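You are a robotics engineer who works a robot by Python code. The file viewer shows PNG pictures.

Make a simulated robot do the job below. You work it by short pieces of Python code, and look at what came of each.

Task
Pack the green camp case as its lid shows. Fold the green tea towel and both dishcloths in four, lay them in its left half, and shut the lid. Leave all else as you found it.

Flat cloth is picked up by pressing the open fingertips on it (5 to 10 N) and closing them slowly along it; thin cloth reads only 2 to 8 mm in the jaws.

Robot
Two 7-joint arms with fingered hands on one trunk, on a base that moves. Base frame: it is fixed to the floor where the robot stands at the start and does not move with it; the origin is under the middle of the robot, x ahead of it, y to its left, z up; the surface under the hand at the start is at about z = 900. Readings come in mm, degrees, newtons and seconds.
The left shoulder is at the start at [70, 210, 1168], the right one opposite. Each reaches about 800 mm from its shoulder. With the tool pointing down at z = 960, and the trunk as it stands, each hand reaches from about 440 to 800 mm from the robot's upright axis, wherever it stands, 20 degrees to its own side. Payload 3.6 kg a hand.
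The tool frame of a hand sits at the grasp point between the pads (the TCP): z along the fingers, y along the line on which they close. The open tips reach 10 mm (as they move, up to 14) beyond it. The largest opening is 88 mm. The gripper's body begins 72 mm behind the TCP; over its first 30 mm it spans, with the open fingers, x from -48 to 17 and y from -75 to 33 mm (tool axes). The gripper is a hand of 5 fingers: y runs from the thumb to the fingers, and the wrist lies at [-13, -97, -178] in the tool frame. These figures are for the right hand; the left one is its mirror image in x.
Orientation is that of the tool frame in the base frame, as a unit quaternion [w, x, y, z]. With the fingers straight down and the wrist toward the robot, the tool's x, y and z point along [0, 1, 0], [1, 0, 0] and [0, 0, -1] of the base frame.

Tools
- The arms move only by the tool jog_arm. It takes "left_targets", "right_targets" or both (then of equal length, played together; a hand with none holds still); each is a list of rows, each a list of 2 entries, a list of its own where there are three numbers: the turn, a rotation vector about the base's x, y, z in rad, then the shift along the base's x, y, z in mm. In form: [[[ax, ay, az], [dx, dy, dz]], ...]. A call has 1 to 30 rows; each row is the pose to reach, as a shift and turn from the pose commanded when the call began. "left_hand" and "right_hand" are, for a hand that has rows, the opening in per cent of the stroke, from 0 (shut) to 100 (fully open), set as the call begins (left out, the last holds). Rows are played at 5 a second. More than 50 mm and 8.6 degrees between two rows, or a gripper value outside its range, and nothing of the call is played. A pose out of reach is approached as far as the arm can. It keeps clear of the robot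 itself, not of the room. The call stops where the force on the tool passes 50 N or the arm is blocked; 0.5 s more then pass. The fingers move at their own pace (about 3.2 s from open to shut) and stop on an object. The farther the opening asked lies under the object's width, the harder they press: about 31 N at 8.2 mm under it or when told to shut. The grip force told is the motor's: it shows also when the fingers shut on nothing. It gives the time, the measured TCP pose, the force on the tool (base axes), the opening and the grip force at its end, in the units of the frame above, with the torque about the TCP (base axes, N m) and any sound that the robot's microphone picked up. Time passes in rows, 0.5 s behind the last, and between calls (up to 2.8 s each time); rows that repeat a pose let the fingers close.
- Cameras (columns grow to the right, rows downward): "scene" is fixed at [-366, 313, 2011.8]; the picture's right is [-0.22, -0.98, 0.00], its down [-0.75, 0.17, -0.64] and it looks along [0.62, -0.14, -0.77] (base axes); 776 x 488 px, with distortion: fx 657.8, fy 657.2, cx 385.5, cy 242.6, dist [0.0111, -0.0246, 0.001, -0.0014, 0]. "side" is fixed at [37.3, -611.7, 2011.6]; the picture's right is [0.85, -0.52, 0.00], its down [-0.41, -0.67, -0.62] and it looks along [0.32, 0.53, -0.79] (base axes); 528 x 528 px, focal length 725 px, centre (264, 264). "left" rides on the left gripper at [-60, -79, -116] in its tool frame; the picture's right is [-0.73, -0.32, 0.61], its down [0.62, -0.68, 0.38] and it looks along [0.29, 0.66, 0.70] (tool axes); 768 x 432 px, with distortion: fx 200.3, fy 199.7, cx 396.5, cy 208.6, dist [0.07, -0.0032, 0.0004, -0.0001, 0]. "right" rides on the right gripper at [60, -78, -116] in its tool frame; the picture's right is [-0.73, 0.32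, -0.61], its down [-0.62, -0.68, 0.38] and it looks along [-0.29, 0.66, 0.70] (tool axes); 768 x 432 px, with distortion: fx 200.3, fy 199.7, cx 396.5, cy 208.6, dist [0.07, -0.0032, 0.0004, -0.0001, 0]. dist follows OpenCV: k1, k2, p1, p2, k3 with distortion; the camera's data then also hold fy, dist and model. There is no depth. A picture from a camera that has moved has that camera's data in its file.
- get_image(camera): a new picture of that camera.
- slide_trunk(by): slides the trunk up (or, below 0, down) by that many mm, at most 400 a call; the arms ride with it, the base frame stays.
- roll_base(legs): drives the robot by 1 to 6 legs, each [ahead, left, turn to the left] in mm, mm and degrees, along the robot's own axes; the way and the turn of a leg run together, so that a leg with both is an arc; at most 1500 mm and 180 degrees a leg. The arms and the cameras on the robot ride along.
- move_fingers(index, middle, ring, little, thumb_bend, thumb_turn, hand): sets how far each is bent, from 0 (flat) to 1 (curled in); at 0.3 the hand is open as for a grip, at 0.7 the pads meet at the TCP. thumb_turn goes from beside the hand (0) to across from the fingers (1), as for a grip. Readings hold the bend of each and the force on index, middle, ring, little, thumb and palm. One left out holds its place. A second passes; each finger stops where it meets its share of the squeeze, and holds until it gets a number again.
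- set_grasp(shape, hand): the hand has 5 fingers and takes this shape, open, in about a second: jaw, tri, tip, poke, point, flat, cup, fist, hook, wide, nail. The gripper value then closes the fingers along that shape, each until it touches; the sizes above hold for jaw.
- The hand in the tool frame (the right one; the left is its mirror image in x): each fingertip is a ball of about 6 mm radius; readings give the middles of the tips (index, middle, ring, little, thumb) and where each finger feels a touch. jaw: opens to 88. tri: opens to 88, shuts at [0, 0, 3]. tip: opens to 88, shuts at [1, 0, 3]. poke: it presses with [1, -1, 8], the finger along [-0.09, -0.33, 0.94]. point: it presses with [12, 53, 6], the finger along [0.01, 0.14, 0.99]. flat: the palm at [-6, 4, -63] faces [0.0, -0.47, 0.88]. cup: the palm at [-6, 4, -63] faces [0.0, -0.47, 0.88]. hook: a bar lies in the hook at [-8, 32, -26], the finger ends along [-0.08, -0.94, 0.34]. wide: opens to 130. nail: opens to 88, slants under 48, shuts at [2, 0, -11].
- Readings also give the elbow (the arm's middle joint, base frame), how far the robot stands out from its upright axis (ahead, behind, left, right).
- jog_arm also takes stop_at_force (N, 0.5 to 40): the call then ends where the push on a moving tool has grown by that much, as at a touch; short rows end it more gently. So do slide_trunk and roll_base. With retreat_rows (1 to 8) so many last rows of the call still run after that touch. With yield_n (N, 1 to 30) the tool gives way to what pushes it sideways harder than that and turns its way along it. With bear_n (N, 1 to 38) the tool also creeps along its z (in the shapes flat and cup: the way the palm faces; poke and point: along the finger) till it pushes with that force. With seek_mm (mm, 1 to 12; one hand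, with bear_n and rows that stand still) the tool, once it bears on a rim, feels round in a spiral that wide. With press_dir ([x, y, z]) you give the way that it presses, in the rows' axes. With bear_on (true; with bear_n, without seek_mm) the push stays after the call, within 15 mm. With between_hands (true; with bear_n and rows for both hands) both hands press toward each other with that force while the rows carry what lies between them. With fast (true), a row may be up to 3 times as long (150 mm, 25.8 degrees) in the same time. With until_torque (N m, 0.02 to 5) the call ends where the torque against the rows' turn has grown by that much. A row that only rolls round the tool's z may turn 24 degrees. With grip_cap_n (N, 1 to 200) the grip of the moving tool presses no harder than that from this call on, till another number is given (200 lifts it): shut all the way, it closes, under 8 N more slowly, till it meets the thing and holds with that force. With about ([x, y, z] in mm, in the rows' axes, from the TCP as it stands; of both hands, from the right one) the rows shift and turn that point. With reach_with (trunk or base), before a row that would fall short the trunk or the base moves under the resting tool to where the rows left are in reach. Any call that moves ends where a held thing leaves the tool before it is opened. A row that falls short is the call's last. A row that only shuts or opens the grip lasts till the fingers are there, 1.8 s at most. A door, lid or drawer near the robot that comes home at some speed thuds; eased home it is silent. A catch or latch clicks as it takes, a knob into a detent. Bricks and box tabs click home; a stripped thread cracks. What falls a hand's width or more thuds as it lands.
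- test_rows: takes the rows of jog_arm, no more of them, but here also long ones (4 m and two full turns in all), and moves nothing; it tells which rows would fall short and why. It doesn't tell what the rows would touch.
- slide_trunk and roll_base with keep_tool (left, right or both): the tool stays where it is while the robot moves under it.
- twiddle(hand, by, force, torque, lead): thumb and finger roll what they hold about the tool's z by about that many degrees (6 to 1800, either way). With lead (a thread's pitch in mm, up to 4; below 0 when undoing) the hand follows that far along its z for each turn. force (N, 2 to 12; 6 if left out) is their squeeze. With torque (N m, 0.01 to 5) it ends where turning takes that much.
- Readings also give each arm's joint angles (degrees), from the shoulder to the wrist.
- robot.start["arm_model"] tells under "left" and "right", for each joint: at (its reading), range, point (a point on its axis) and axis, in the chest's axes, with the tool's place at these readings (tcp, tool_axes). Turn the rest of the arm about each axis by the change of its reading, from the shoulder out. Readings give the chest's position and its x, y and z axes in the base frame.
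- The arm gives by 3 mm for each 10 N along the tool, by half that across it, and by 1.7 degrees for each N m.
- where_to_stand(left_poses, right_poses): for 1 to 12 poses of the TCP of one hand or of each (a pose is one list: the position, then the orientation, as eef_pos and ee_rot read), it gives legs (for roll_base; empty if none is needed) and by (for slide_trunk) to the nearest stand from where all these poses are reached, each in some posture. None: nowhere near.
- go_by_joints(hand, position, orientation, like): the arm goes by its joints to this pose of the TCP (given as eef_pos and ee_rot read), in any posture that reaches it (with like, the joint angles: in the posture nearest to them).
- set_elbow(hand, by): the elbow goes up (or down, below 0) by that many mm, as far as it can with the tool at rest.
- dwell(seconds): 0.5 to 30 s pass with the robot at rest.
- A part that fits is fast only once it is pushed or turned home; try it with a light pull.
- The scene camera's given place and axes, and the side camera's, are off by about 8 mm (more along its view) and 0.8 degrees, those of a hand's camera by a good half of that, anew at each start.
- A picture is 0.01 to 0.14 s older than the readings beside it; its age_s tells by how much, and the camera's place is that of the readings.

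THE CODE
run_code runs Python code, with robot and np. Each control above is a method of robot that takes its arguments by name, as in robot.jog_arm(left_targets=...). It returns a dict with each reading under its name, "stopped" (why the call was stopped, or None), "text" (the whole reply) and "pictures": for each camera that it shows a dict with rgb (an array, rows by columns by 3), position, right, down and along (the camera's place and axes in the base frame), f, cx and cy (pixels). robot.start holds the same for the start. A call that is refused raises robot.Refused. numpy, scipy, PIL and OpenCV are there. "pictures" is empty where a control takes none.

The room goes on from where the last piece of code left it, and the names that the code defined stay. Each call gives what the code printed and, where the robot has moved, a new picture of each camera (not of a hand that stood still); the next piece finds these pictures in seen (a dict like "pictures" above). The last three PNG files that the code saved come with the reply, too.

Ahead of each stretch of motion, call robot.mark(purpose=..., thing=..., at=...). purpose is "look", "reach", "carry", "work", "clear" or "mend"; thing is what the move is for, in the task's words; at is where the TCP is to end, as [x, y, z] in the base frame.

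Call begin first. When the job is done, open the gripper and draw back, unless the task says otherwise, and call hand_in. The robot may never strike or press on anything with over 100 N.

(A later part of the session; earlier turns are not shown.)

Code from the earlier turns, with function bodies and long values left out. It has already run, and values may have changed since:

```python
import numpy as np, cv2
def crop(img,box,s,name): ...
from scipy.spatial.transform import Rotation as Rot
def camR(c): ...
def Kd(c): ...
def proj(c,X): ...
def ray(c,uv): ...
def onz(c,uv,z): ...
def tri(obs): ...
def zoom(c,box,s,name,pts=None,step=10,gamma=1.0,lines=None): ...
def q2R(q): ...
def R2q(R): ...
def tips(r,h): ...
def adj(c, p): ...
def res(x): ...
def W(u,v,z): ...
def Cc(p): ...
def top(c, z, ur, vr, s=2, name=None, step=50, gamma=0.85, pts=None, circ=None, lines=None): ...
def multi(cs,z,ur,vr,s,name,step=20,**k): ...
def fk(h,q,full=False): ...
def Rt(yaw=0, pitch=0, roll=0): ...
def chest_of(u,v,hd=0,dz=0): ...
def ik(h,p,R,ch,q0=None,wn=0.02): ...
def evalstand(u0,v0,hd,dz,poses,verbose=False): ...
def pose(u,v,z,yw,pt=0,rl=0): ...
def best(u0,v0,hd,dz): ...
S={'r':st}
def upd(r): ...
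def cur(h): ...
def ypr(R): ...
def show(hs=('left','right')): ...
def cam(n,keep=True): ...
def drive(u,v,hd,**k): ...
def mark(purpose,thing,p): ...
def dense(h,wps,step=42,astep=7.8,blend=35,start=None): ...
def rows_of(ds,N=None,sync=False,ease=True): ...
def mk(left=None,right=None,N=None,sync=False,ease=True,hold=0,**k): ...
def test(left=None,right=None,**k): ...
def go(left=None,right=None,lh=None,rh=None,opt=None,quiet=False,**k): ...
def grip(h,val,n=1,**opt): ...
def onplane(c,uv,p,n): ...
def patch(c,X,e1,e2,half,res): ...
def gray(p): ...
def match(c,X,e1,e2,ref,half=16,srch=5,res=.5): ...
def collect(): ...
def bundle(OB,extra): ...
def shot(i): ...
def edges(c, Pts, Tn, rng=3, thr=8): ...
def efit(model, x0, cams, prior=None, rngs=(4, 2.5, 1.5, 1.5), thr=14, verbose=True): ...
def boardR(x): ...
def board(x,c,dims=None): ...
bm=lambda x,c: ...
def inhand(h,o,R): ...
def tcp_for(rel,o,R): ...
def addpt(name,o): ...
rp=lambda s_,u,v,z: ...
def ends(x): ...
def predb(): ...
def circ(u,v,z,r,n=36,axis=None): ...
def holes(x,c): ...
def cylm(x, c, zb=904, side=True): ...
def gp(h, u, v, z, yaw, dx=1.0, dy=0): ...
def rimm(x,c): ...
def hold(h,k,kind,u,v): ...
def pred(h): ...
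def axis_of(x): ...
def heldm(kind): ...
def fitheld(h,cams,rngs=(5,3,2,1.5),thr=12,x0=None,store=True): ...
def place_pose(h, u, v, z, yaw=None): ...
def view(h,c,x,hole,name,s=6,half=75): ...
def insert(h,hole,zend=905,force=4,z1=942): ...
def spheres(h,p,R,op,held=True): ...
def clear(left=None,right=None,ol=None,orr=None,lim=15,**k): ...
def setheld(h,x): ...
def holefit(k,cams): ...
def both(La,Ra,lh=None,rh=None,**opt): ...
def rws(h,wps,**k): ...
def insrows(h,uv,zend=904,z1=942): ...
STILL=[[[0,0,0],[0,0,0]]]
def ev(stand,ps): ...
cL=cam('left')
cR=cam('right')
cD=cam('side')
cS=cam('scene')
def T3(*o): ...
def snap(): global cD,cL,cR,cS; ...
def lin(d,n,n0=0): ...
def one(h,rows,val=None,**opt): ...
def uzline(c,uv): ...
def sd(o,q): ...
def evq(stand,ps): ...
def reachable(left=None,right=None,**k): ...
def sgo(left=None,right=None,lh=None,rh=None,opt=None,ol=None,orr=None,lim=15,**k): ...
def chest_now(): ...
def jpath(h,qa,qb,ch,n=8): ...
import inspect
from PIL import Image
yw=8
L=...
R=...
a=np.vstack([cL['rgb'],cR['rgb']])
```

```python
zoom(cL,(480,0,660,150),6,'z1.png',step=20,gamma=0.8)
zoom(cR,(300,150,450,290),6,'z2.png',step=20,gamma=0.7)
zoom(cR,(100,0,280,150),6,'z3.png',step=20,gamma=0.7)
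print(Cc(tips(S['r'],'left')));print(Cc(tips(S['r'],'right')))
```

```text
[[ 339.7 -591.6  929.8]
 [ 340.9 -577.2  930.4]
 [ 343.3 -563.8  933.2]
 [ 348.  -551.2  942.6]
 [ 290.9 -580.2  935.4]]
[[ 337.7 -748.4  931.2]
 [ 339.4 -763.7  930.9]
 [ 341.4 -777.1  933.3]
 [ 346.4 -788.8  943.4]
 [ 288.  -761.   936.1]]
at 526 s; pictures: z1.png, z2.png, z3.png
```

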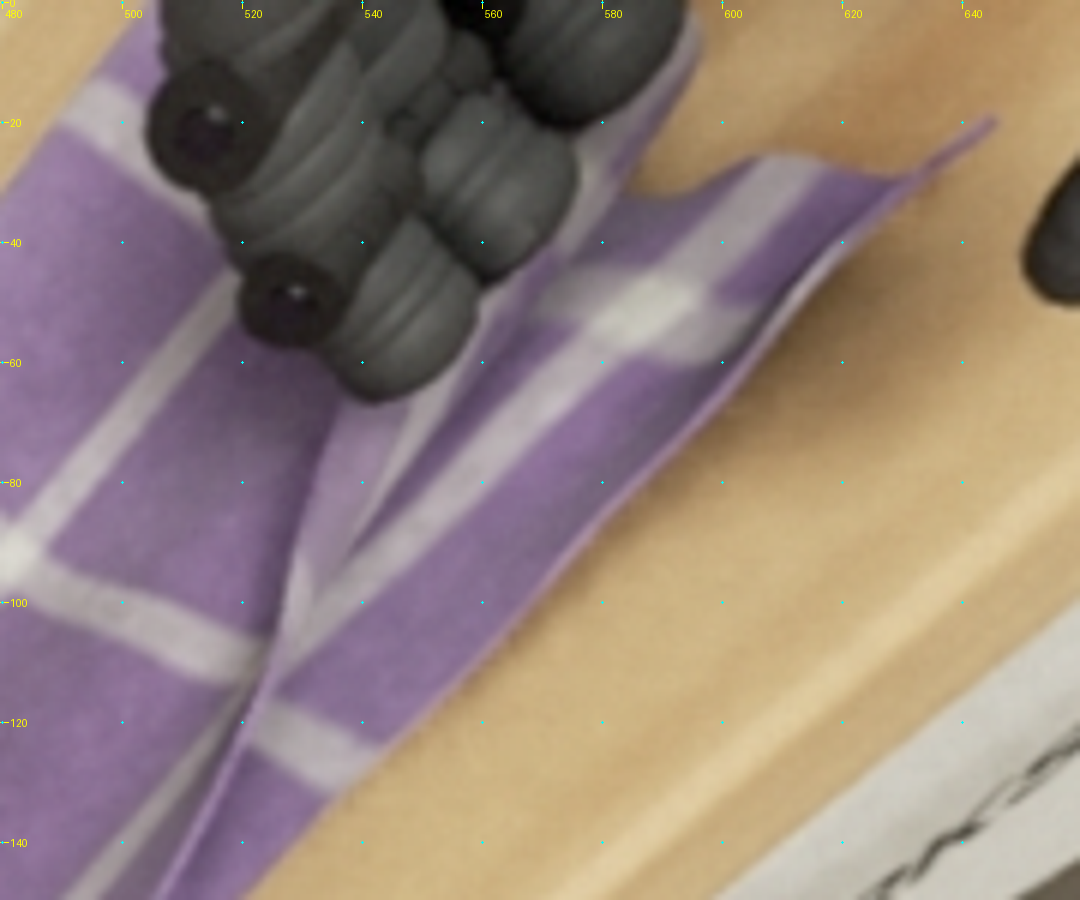

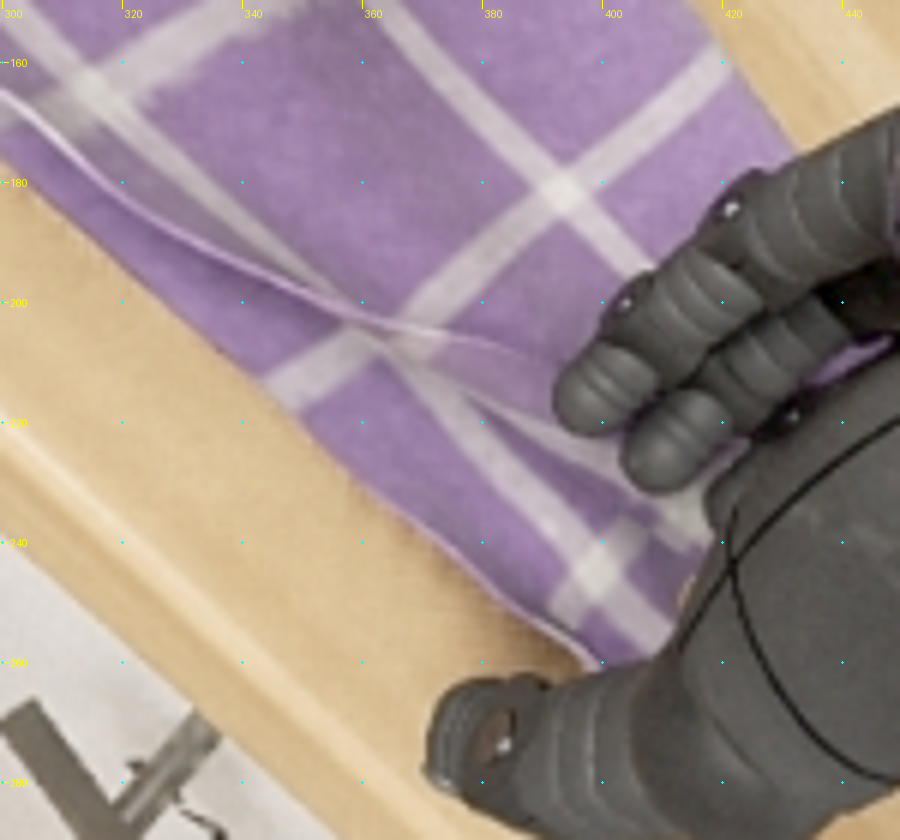

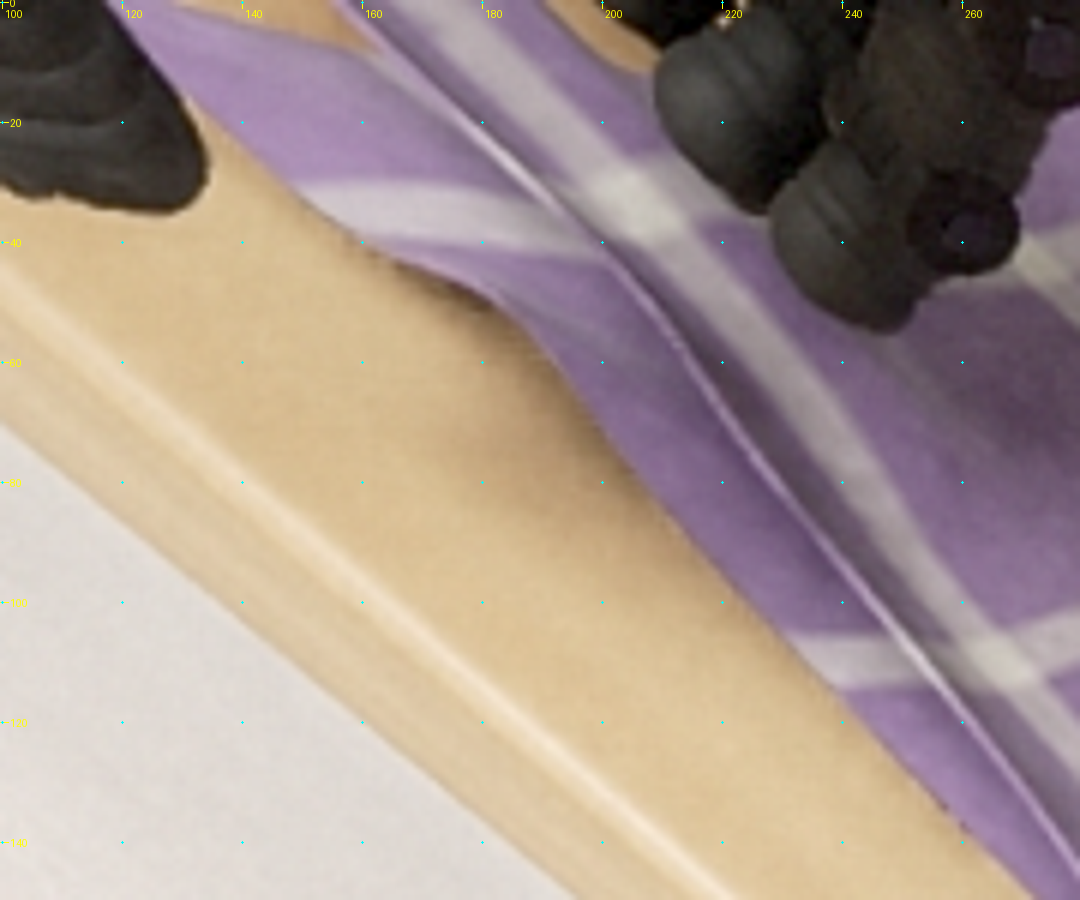

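```python
mark('mend','purple dishcloth',(358,-768,940))
sgo(right=[(316,-760,946,8,-6,0),(358,-768,942,8,-8,0)],step=14)
snap()
zoom(cL,(440,0,660,150),6,'z1.png',step=20,gamma=0.8)
zoom(cR,(300,170,450,310),6,'z2.png',step=20,gamma=0.7)
multi([cL,cR],910,(280,460),(-860,-660),4,'m2.png',step=20)
```

```text
5 rows; hands apart 31 {}
every row is in reach
t 527.1 stopped None base [-196.8 -709.3] 0.6 chest z 1179.5 []
  right [ 358.  -767.3  941.8] [ 8.  -7.9 -0.1] F [ 0.2 -0.4  0.7] T [0.01, 0.06, 0.02] open 38.2 grip 0.1 ff [0.1, 0.0, 0.1, 0.0, 0.0, 0.0] q [94.0, 30.0, -103.0, 99.0, 63.0, -66.0, 70.0] elb [  156. -1046.  1191.]
at 527 s; pictures: scene, right, side, z1.png, z2.png, m2.png
```

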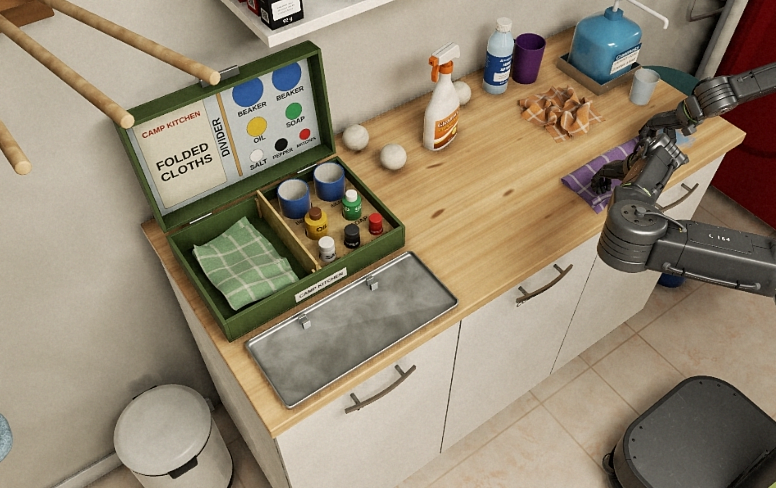

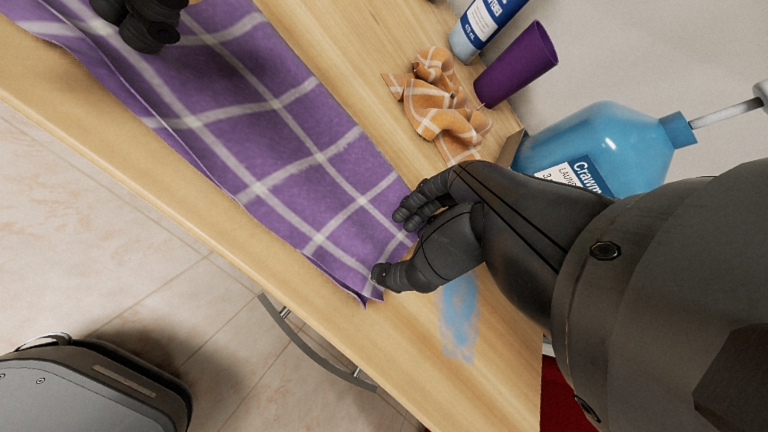

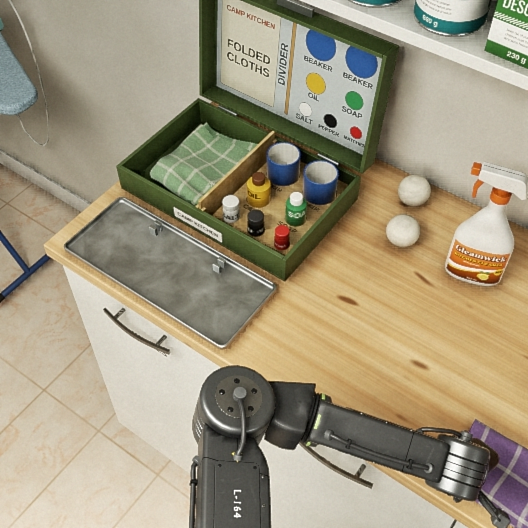

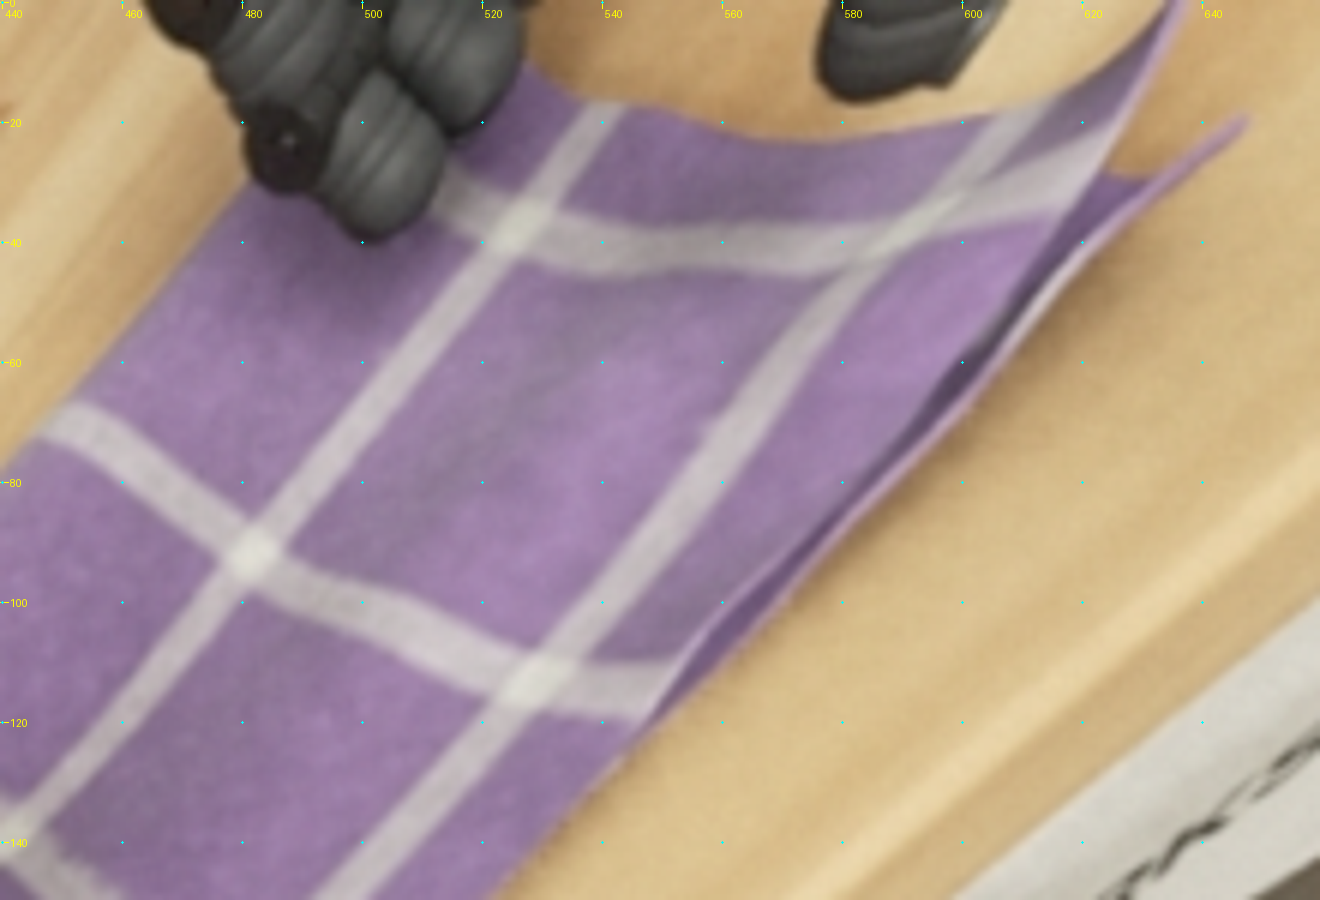

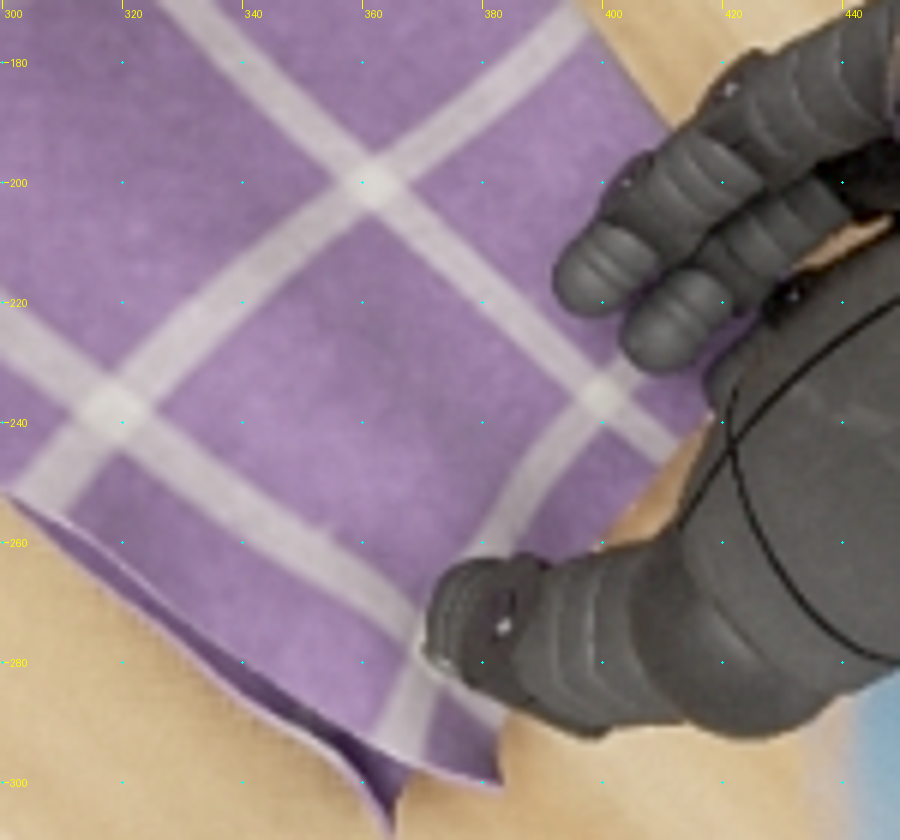

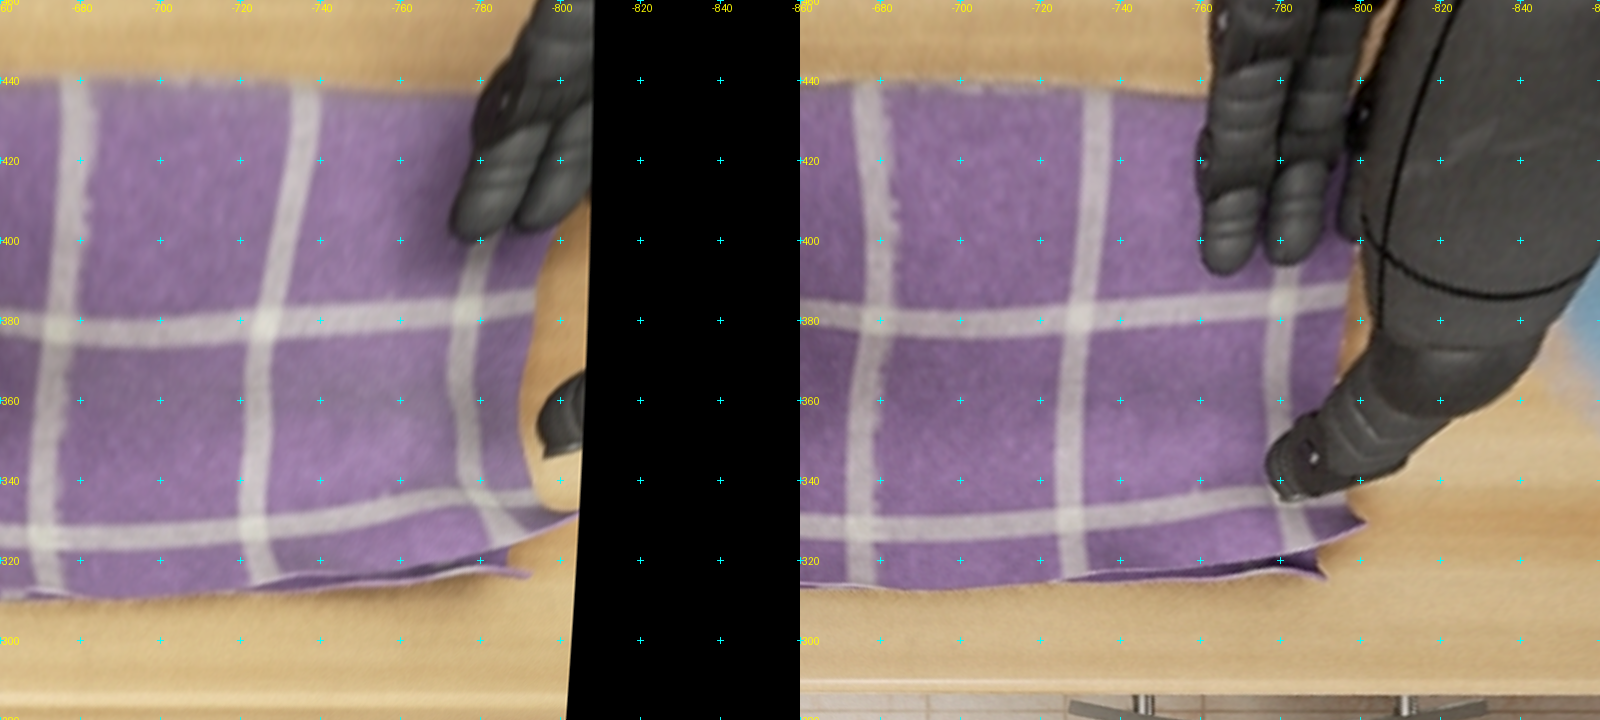

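```python
L=[(285,-545,965,-12,22,0),(225,-535,965,-14,55,0),(195,-545,925,-14,84,0)]
R=[(372,-745,958,35,0,0),(376,-700,950,70,1,0),(375,-669,921,90,1,0)]
print(reachable(L,R,sync=True))
print(clear(L,R,sync=True))
```

```text
(True, 'every row is in reach')
14 rows; hands apart 51 {}
every row is in reach
None
at 527 s; pictures: scene, side
```

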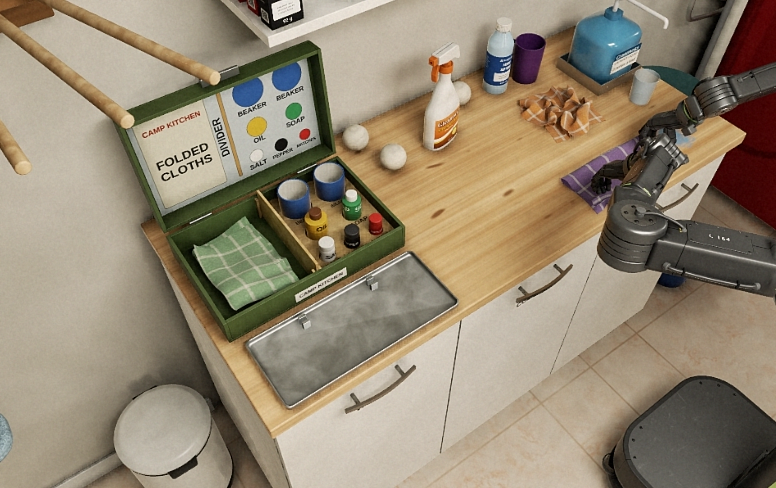

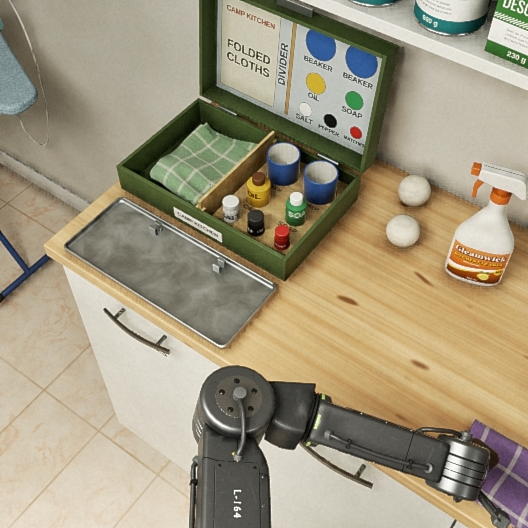

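```python
mark('reach','purple dishcloth',(375,-669,921))
sgo(left=L,right=R,lh=80,rh=100,sync=True)
snap()
multi([cS,cD],905,(220,560),(-860,-480),2,'m.png',step=50)
multi([cL,cR],905,(220,560),(-860,-480),2,'m2.png',step=50)
print(Cc(tips(S['r'],'right')))
```

```text
14 rows; hands apart 51 {}
every row is in reach
t 531.1 stopped None base [-196.8 -709.3] 0.6 chest z 1179.7 []
  left [ 195.2 -544.4  925.2] [-11.8  84.   -2.3] F [-0.5 -3.  -3.5] T [-0.29, -0.4, 0.47] open 71.4 grip 0.1 ff [0.0, 0.0, 0.1, 0.1, 0.0, 0.0] q [19.0, 58.0, -84.0, 117.0, -105.0, -81.0, 129.0] elb [ -69. -254. 1004.]
  right [ 375.6 -669.8  920.9] [89.7  1.   0.2] F [-0.3 -1.4  0.6] T [0.14, -0.04, -0.03] open 82.7 grip 0.2 ff [0.1, 0.2, 0.0, 0.0, 0.1, 0.0] q [80.0, 16.0, -89.0, 64.0, 110.0, -57.0, -50.0] elb [ 174. -971. 1129.]
[[ 370.9 -619.8  919.7]
 [ 385.3 -620.9  918.2]
 [ 398.9 -618.7  920.1]
 [ 413.4 -622.8  937.8]
 [ 375.4 -719.7  918.4]]
at 531 s; pictures: scene, right, left, side, m.png, m2.png
```

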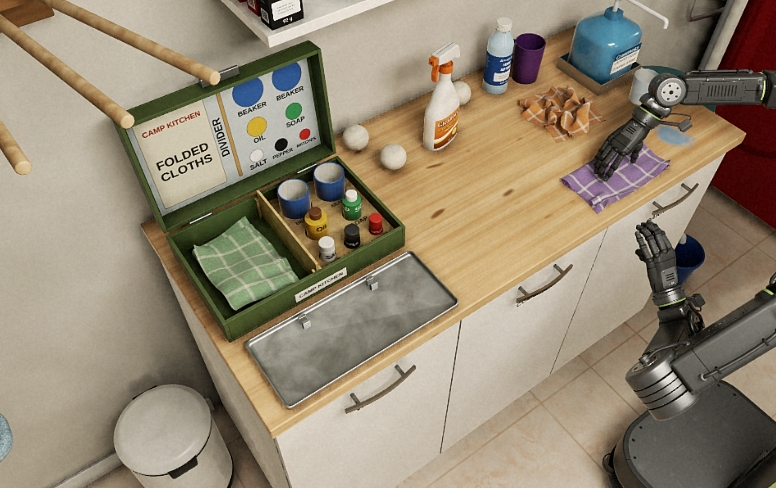

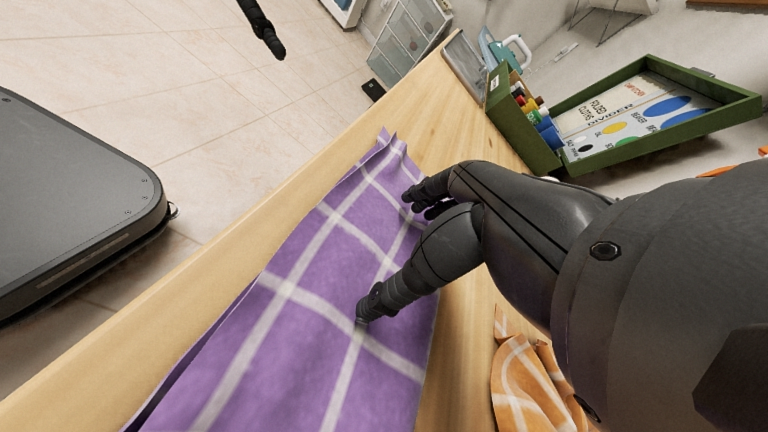

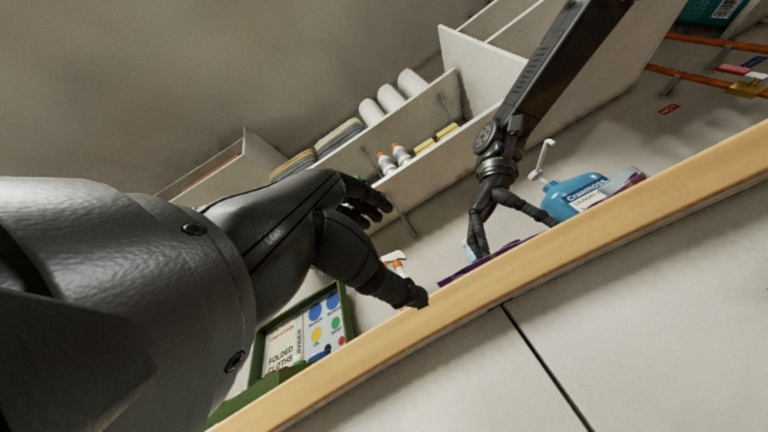

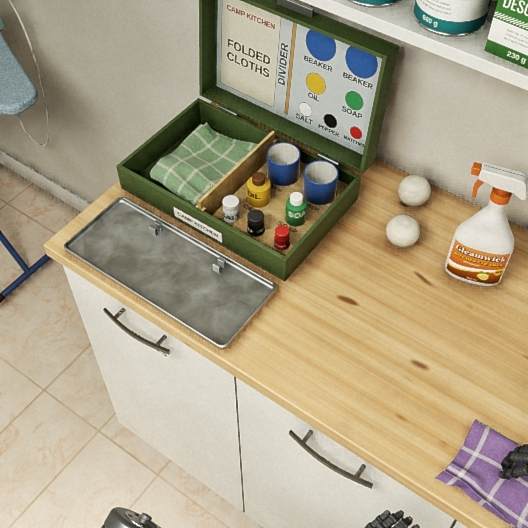

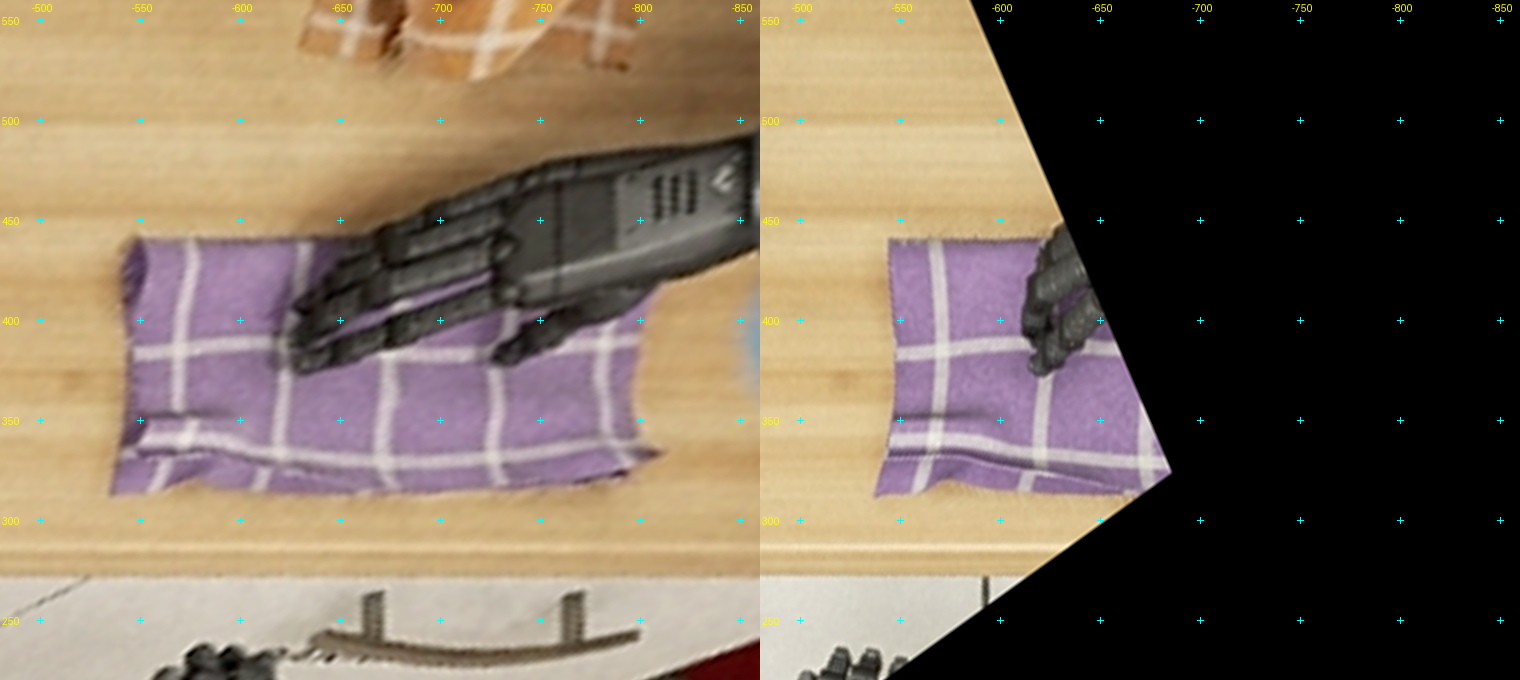

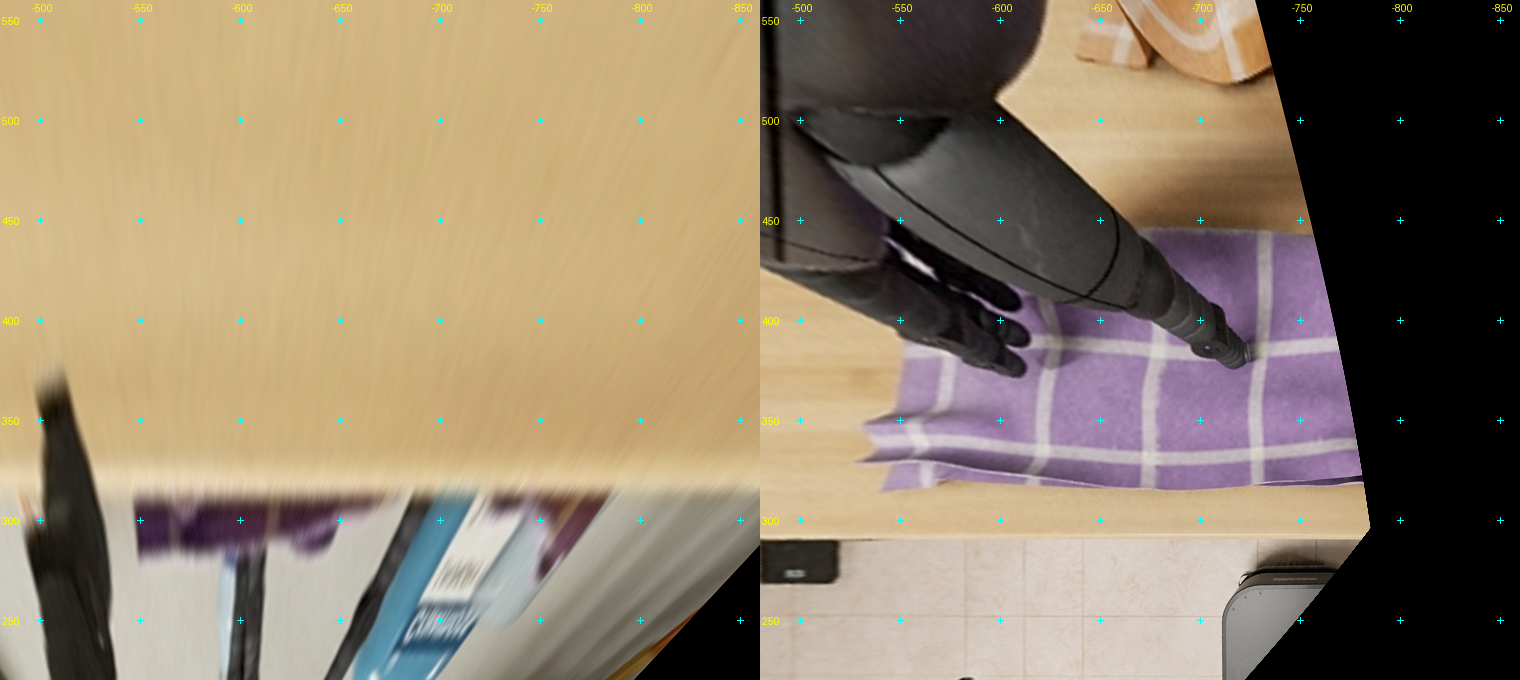

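```python
mark('work','purple dishcloth',(375,-669,912))
one('right',STILL*5,bear_n=7)
print(Cc(tips(S['r'],'right')))
```

```text
t 532.7 stopped None base [-196.8 -709.3] 0.6 chest z 1179.8 []
  left [ 194.9 -544.6  925.3] [-11.8  84.   -2.3] F [-0.8 -3.3 -3.7] T [-0.31, -0.4, 0.52] open 71.4 grip 0.1 ff [0.0, 0.0, 0.0, 0.1, 0.0, 0.0] q [19.0, 58.0, -84.0, 117.0, -105.0, -81.0, 129.0] elb [ -69. -255. 1004.]
  right [ 375.2 -669.9  909.7] [89.7  1.1 -0.1] F [-0.3 -0.6  4.8] T [0.08, -0.04, -0.03] open 82.7 grip 0.1 ff [0.1, 0.0, 0.0, 0.0, 0.1, 0.1] q [79.0, 15.0, -88.0, 63.0, 110.0, -57.0, -51.0] elb [ 173. -970. 1122.]
[[ 370.5 -620.   908.6]
 [ 384.9 -619.6  907.4]
 [ 398.5 -618.8  909.2]
 [ 412.8 -623.   926.9]
 [ 375.  -719.8  907. ]]
at 533 s; pictures: scene, right, side
```

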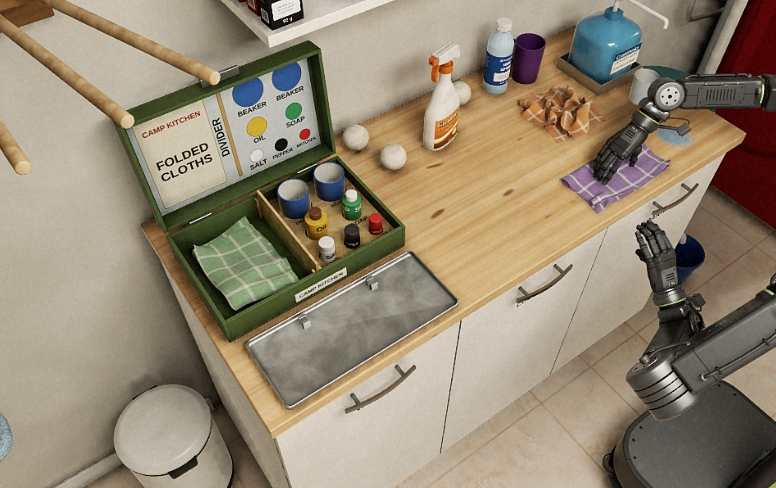

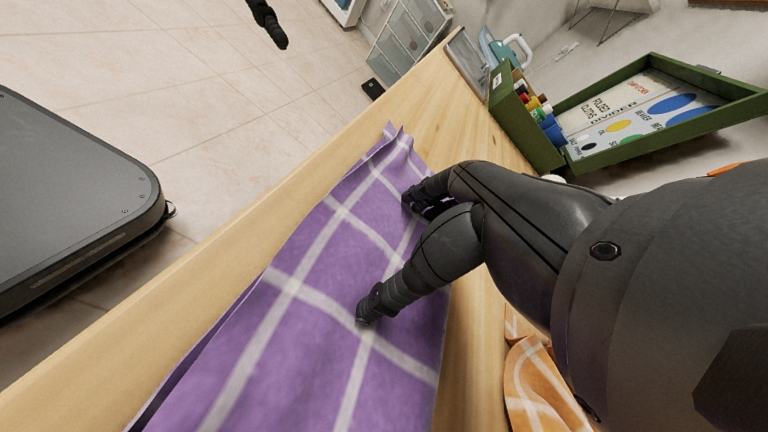

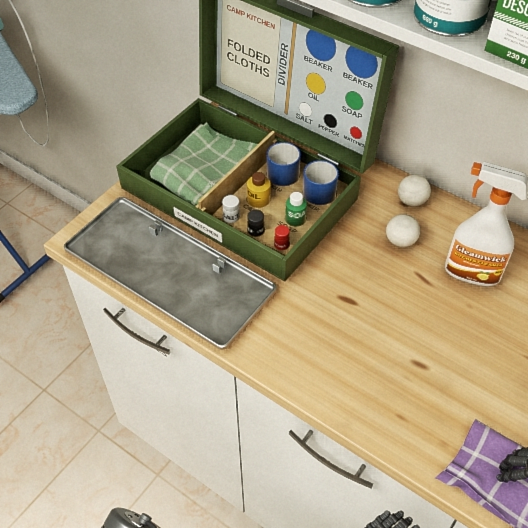

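```python
z0=Cc(cur('right')[0])[2];print(z0)
mark('work','purple dishcloth',(367,-635,910))
wp=[(375-8*k/8,-670+35*k/8,z0,90-45*k/8,1.1,0) for k in range(1,9)]
def prow(h,wps):
    p0,R0=cur(h); out=[]
    for w in wps:
        p=W(*w[:3]); Rr=Rt(*w[3:6])
        out.append([Rot.from_matrix(Rr@R0.T).as_rotvec().tolist(),(p-p0).tolist()])
    return out
rows=prow('right',wp);print(np.round(rows[0],3),np.round(rows[-1],3))
one('right',rows,bear_n=6)
snap()
multi([cS,cD],905,(220,560),(-860,-480),2,'m.png',step=50)
```

```text
909.7
[[-0.   0.  -0.1]
 [-2.7  3.5  0. ]] [[ -0.    0.   -0.8]
 [-21.   29.1   0. ]]
t 535.0 stopped None base [-196.8 -709.3] 0.6 chest z 1179.7 []
  left [ 195.1 -544.6  925.4] [-11.8  84.   -2.3] F [-1.1 -3.4 -3.9] T [-0.33, -0.43, 0.55] open 71.4 grip 0.0 ff [0.0, 0.0, 0.1, 0.1, 0.0, 0.0] q [19.0, 58.0, -84.0, 117.0, -105.0, -81.0, 129.0] elb [ -69. -254. 1004.]
  right [ 366.5 -634.5  909.9] [45.4  1.2  0.2] F [-0.5 -0.7  3.1] T [0.12, -0.1, 0.04] open 78.0 grip 0.1 ff [0.0, 0.0, 0.1, 0.0, 0.1, 0.0] q [87.0, 15.0, -103.0, 84.0, 66.0, -43.0, 36.0] elb [ 177. -972. 1156.]
at 535 s; pictures: scene, right, side, m.png
```

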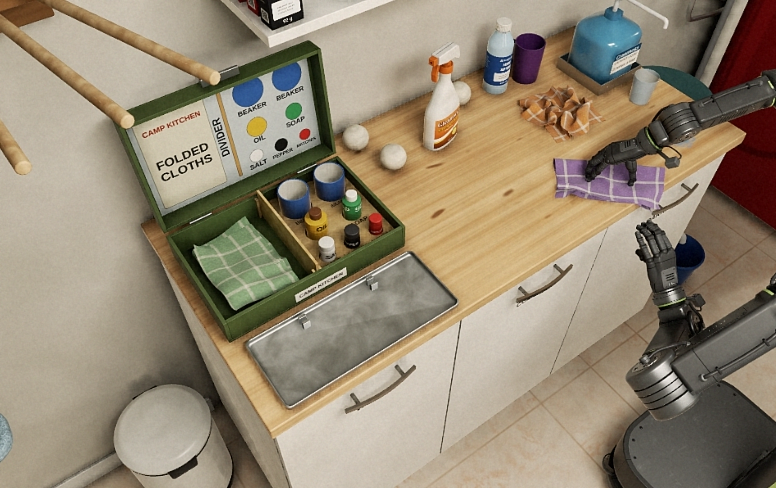

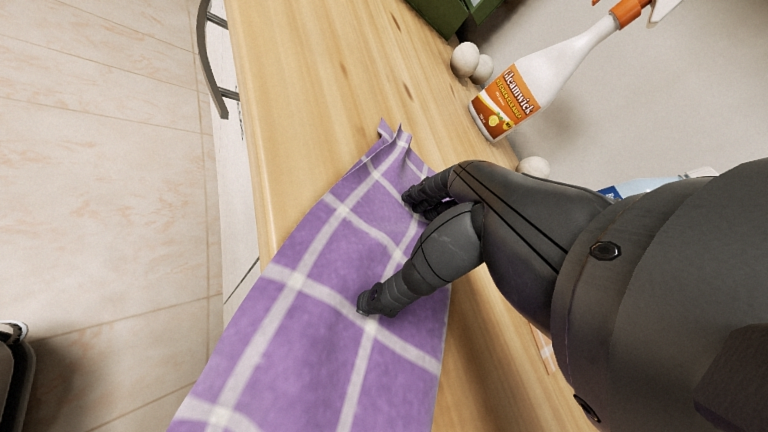

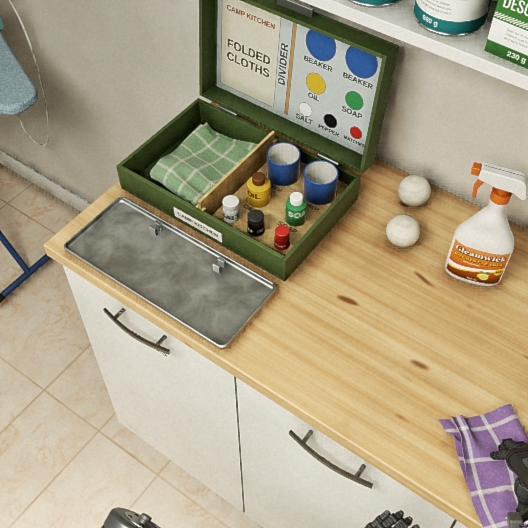

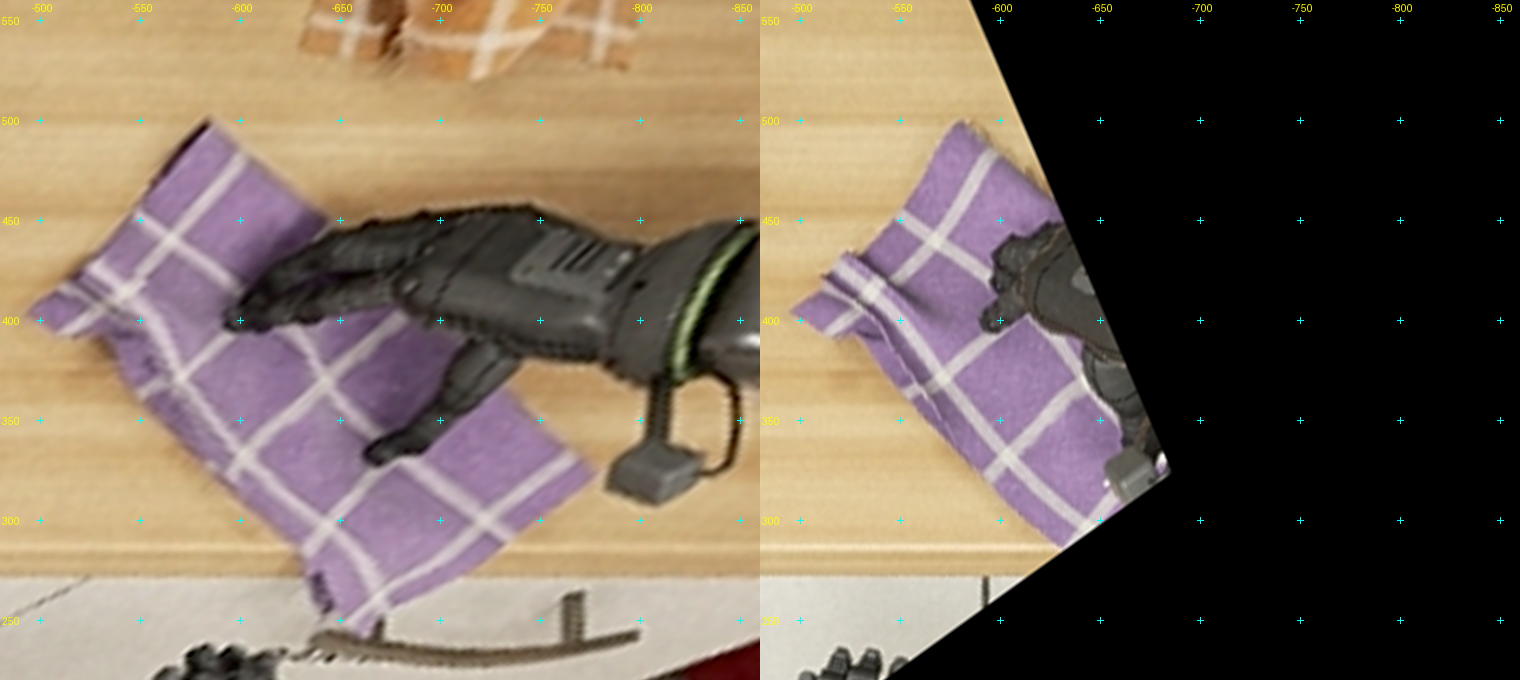

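```python
z0=Cc(cur('right')[0])[2];print(z0)
mark('work','purple dishcloth',(366,-600,910))
wp=[(366.5-0.5*k/7,-634.5+34.5*k/7,z0,45-47*k/7,1.1,0) for k in range(1,8)]
one('right',prow('right',wp),bear_n=6)
snap()
multi([cS,cD],905,(200,560),(-800,-420),2,'m.png',step=50)
zoom(cL,(380,120,660,340),4,'z1.png',step=20,gamma=0.8)
```

```text
909.9
t 537.7 stopped None base [-196.8 -709.2] 0.6 chest z 1179.7 []
  left [ 195.  -544.3  925.3] [-11.8  84.   -2.3] F [-1.2 -3.3 -3.9] T [-0.31, -0.41, 0.52] open 71.4 grip 0.1 ff [0.1, 0.0, 0.1, 0.1, 0.1, 0.1] q [19.0, 58.0, -84.0, 117.0, -105.0, -81.0, 129.0] elb [ -69. -255. 1004.]
  right [ 366.5 -600.2  909.3] [-1.9  1.  -0.3] F [ 0.6 -0.   6.4] T [0.02, -0.12, 0.1] open 78.4 grip 0.1 ff [0.0, 0.0, 0.0, 0.0, 0.0, 0.0] q [84.0, -1.0, -99.0, 76.0, 47.0, -76.0, 89.0] elb [ 178. -884. 1141.]
at 538 s; pictures: scene, right, side, m.png, z1.png
```

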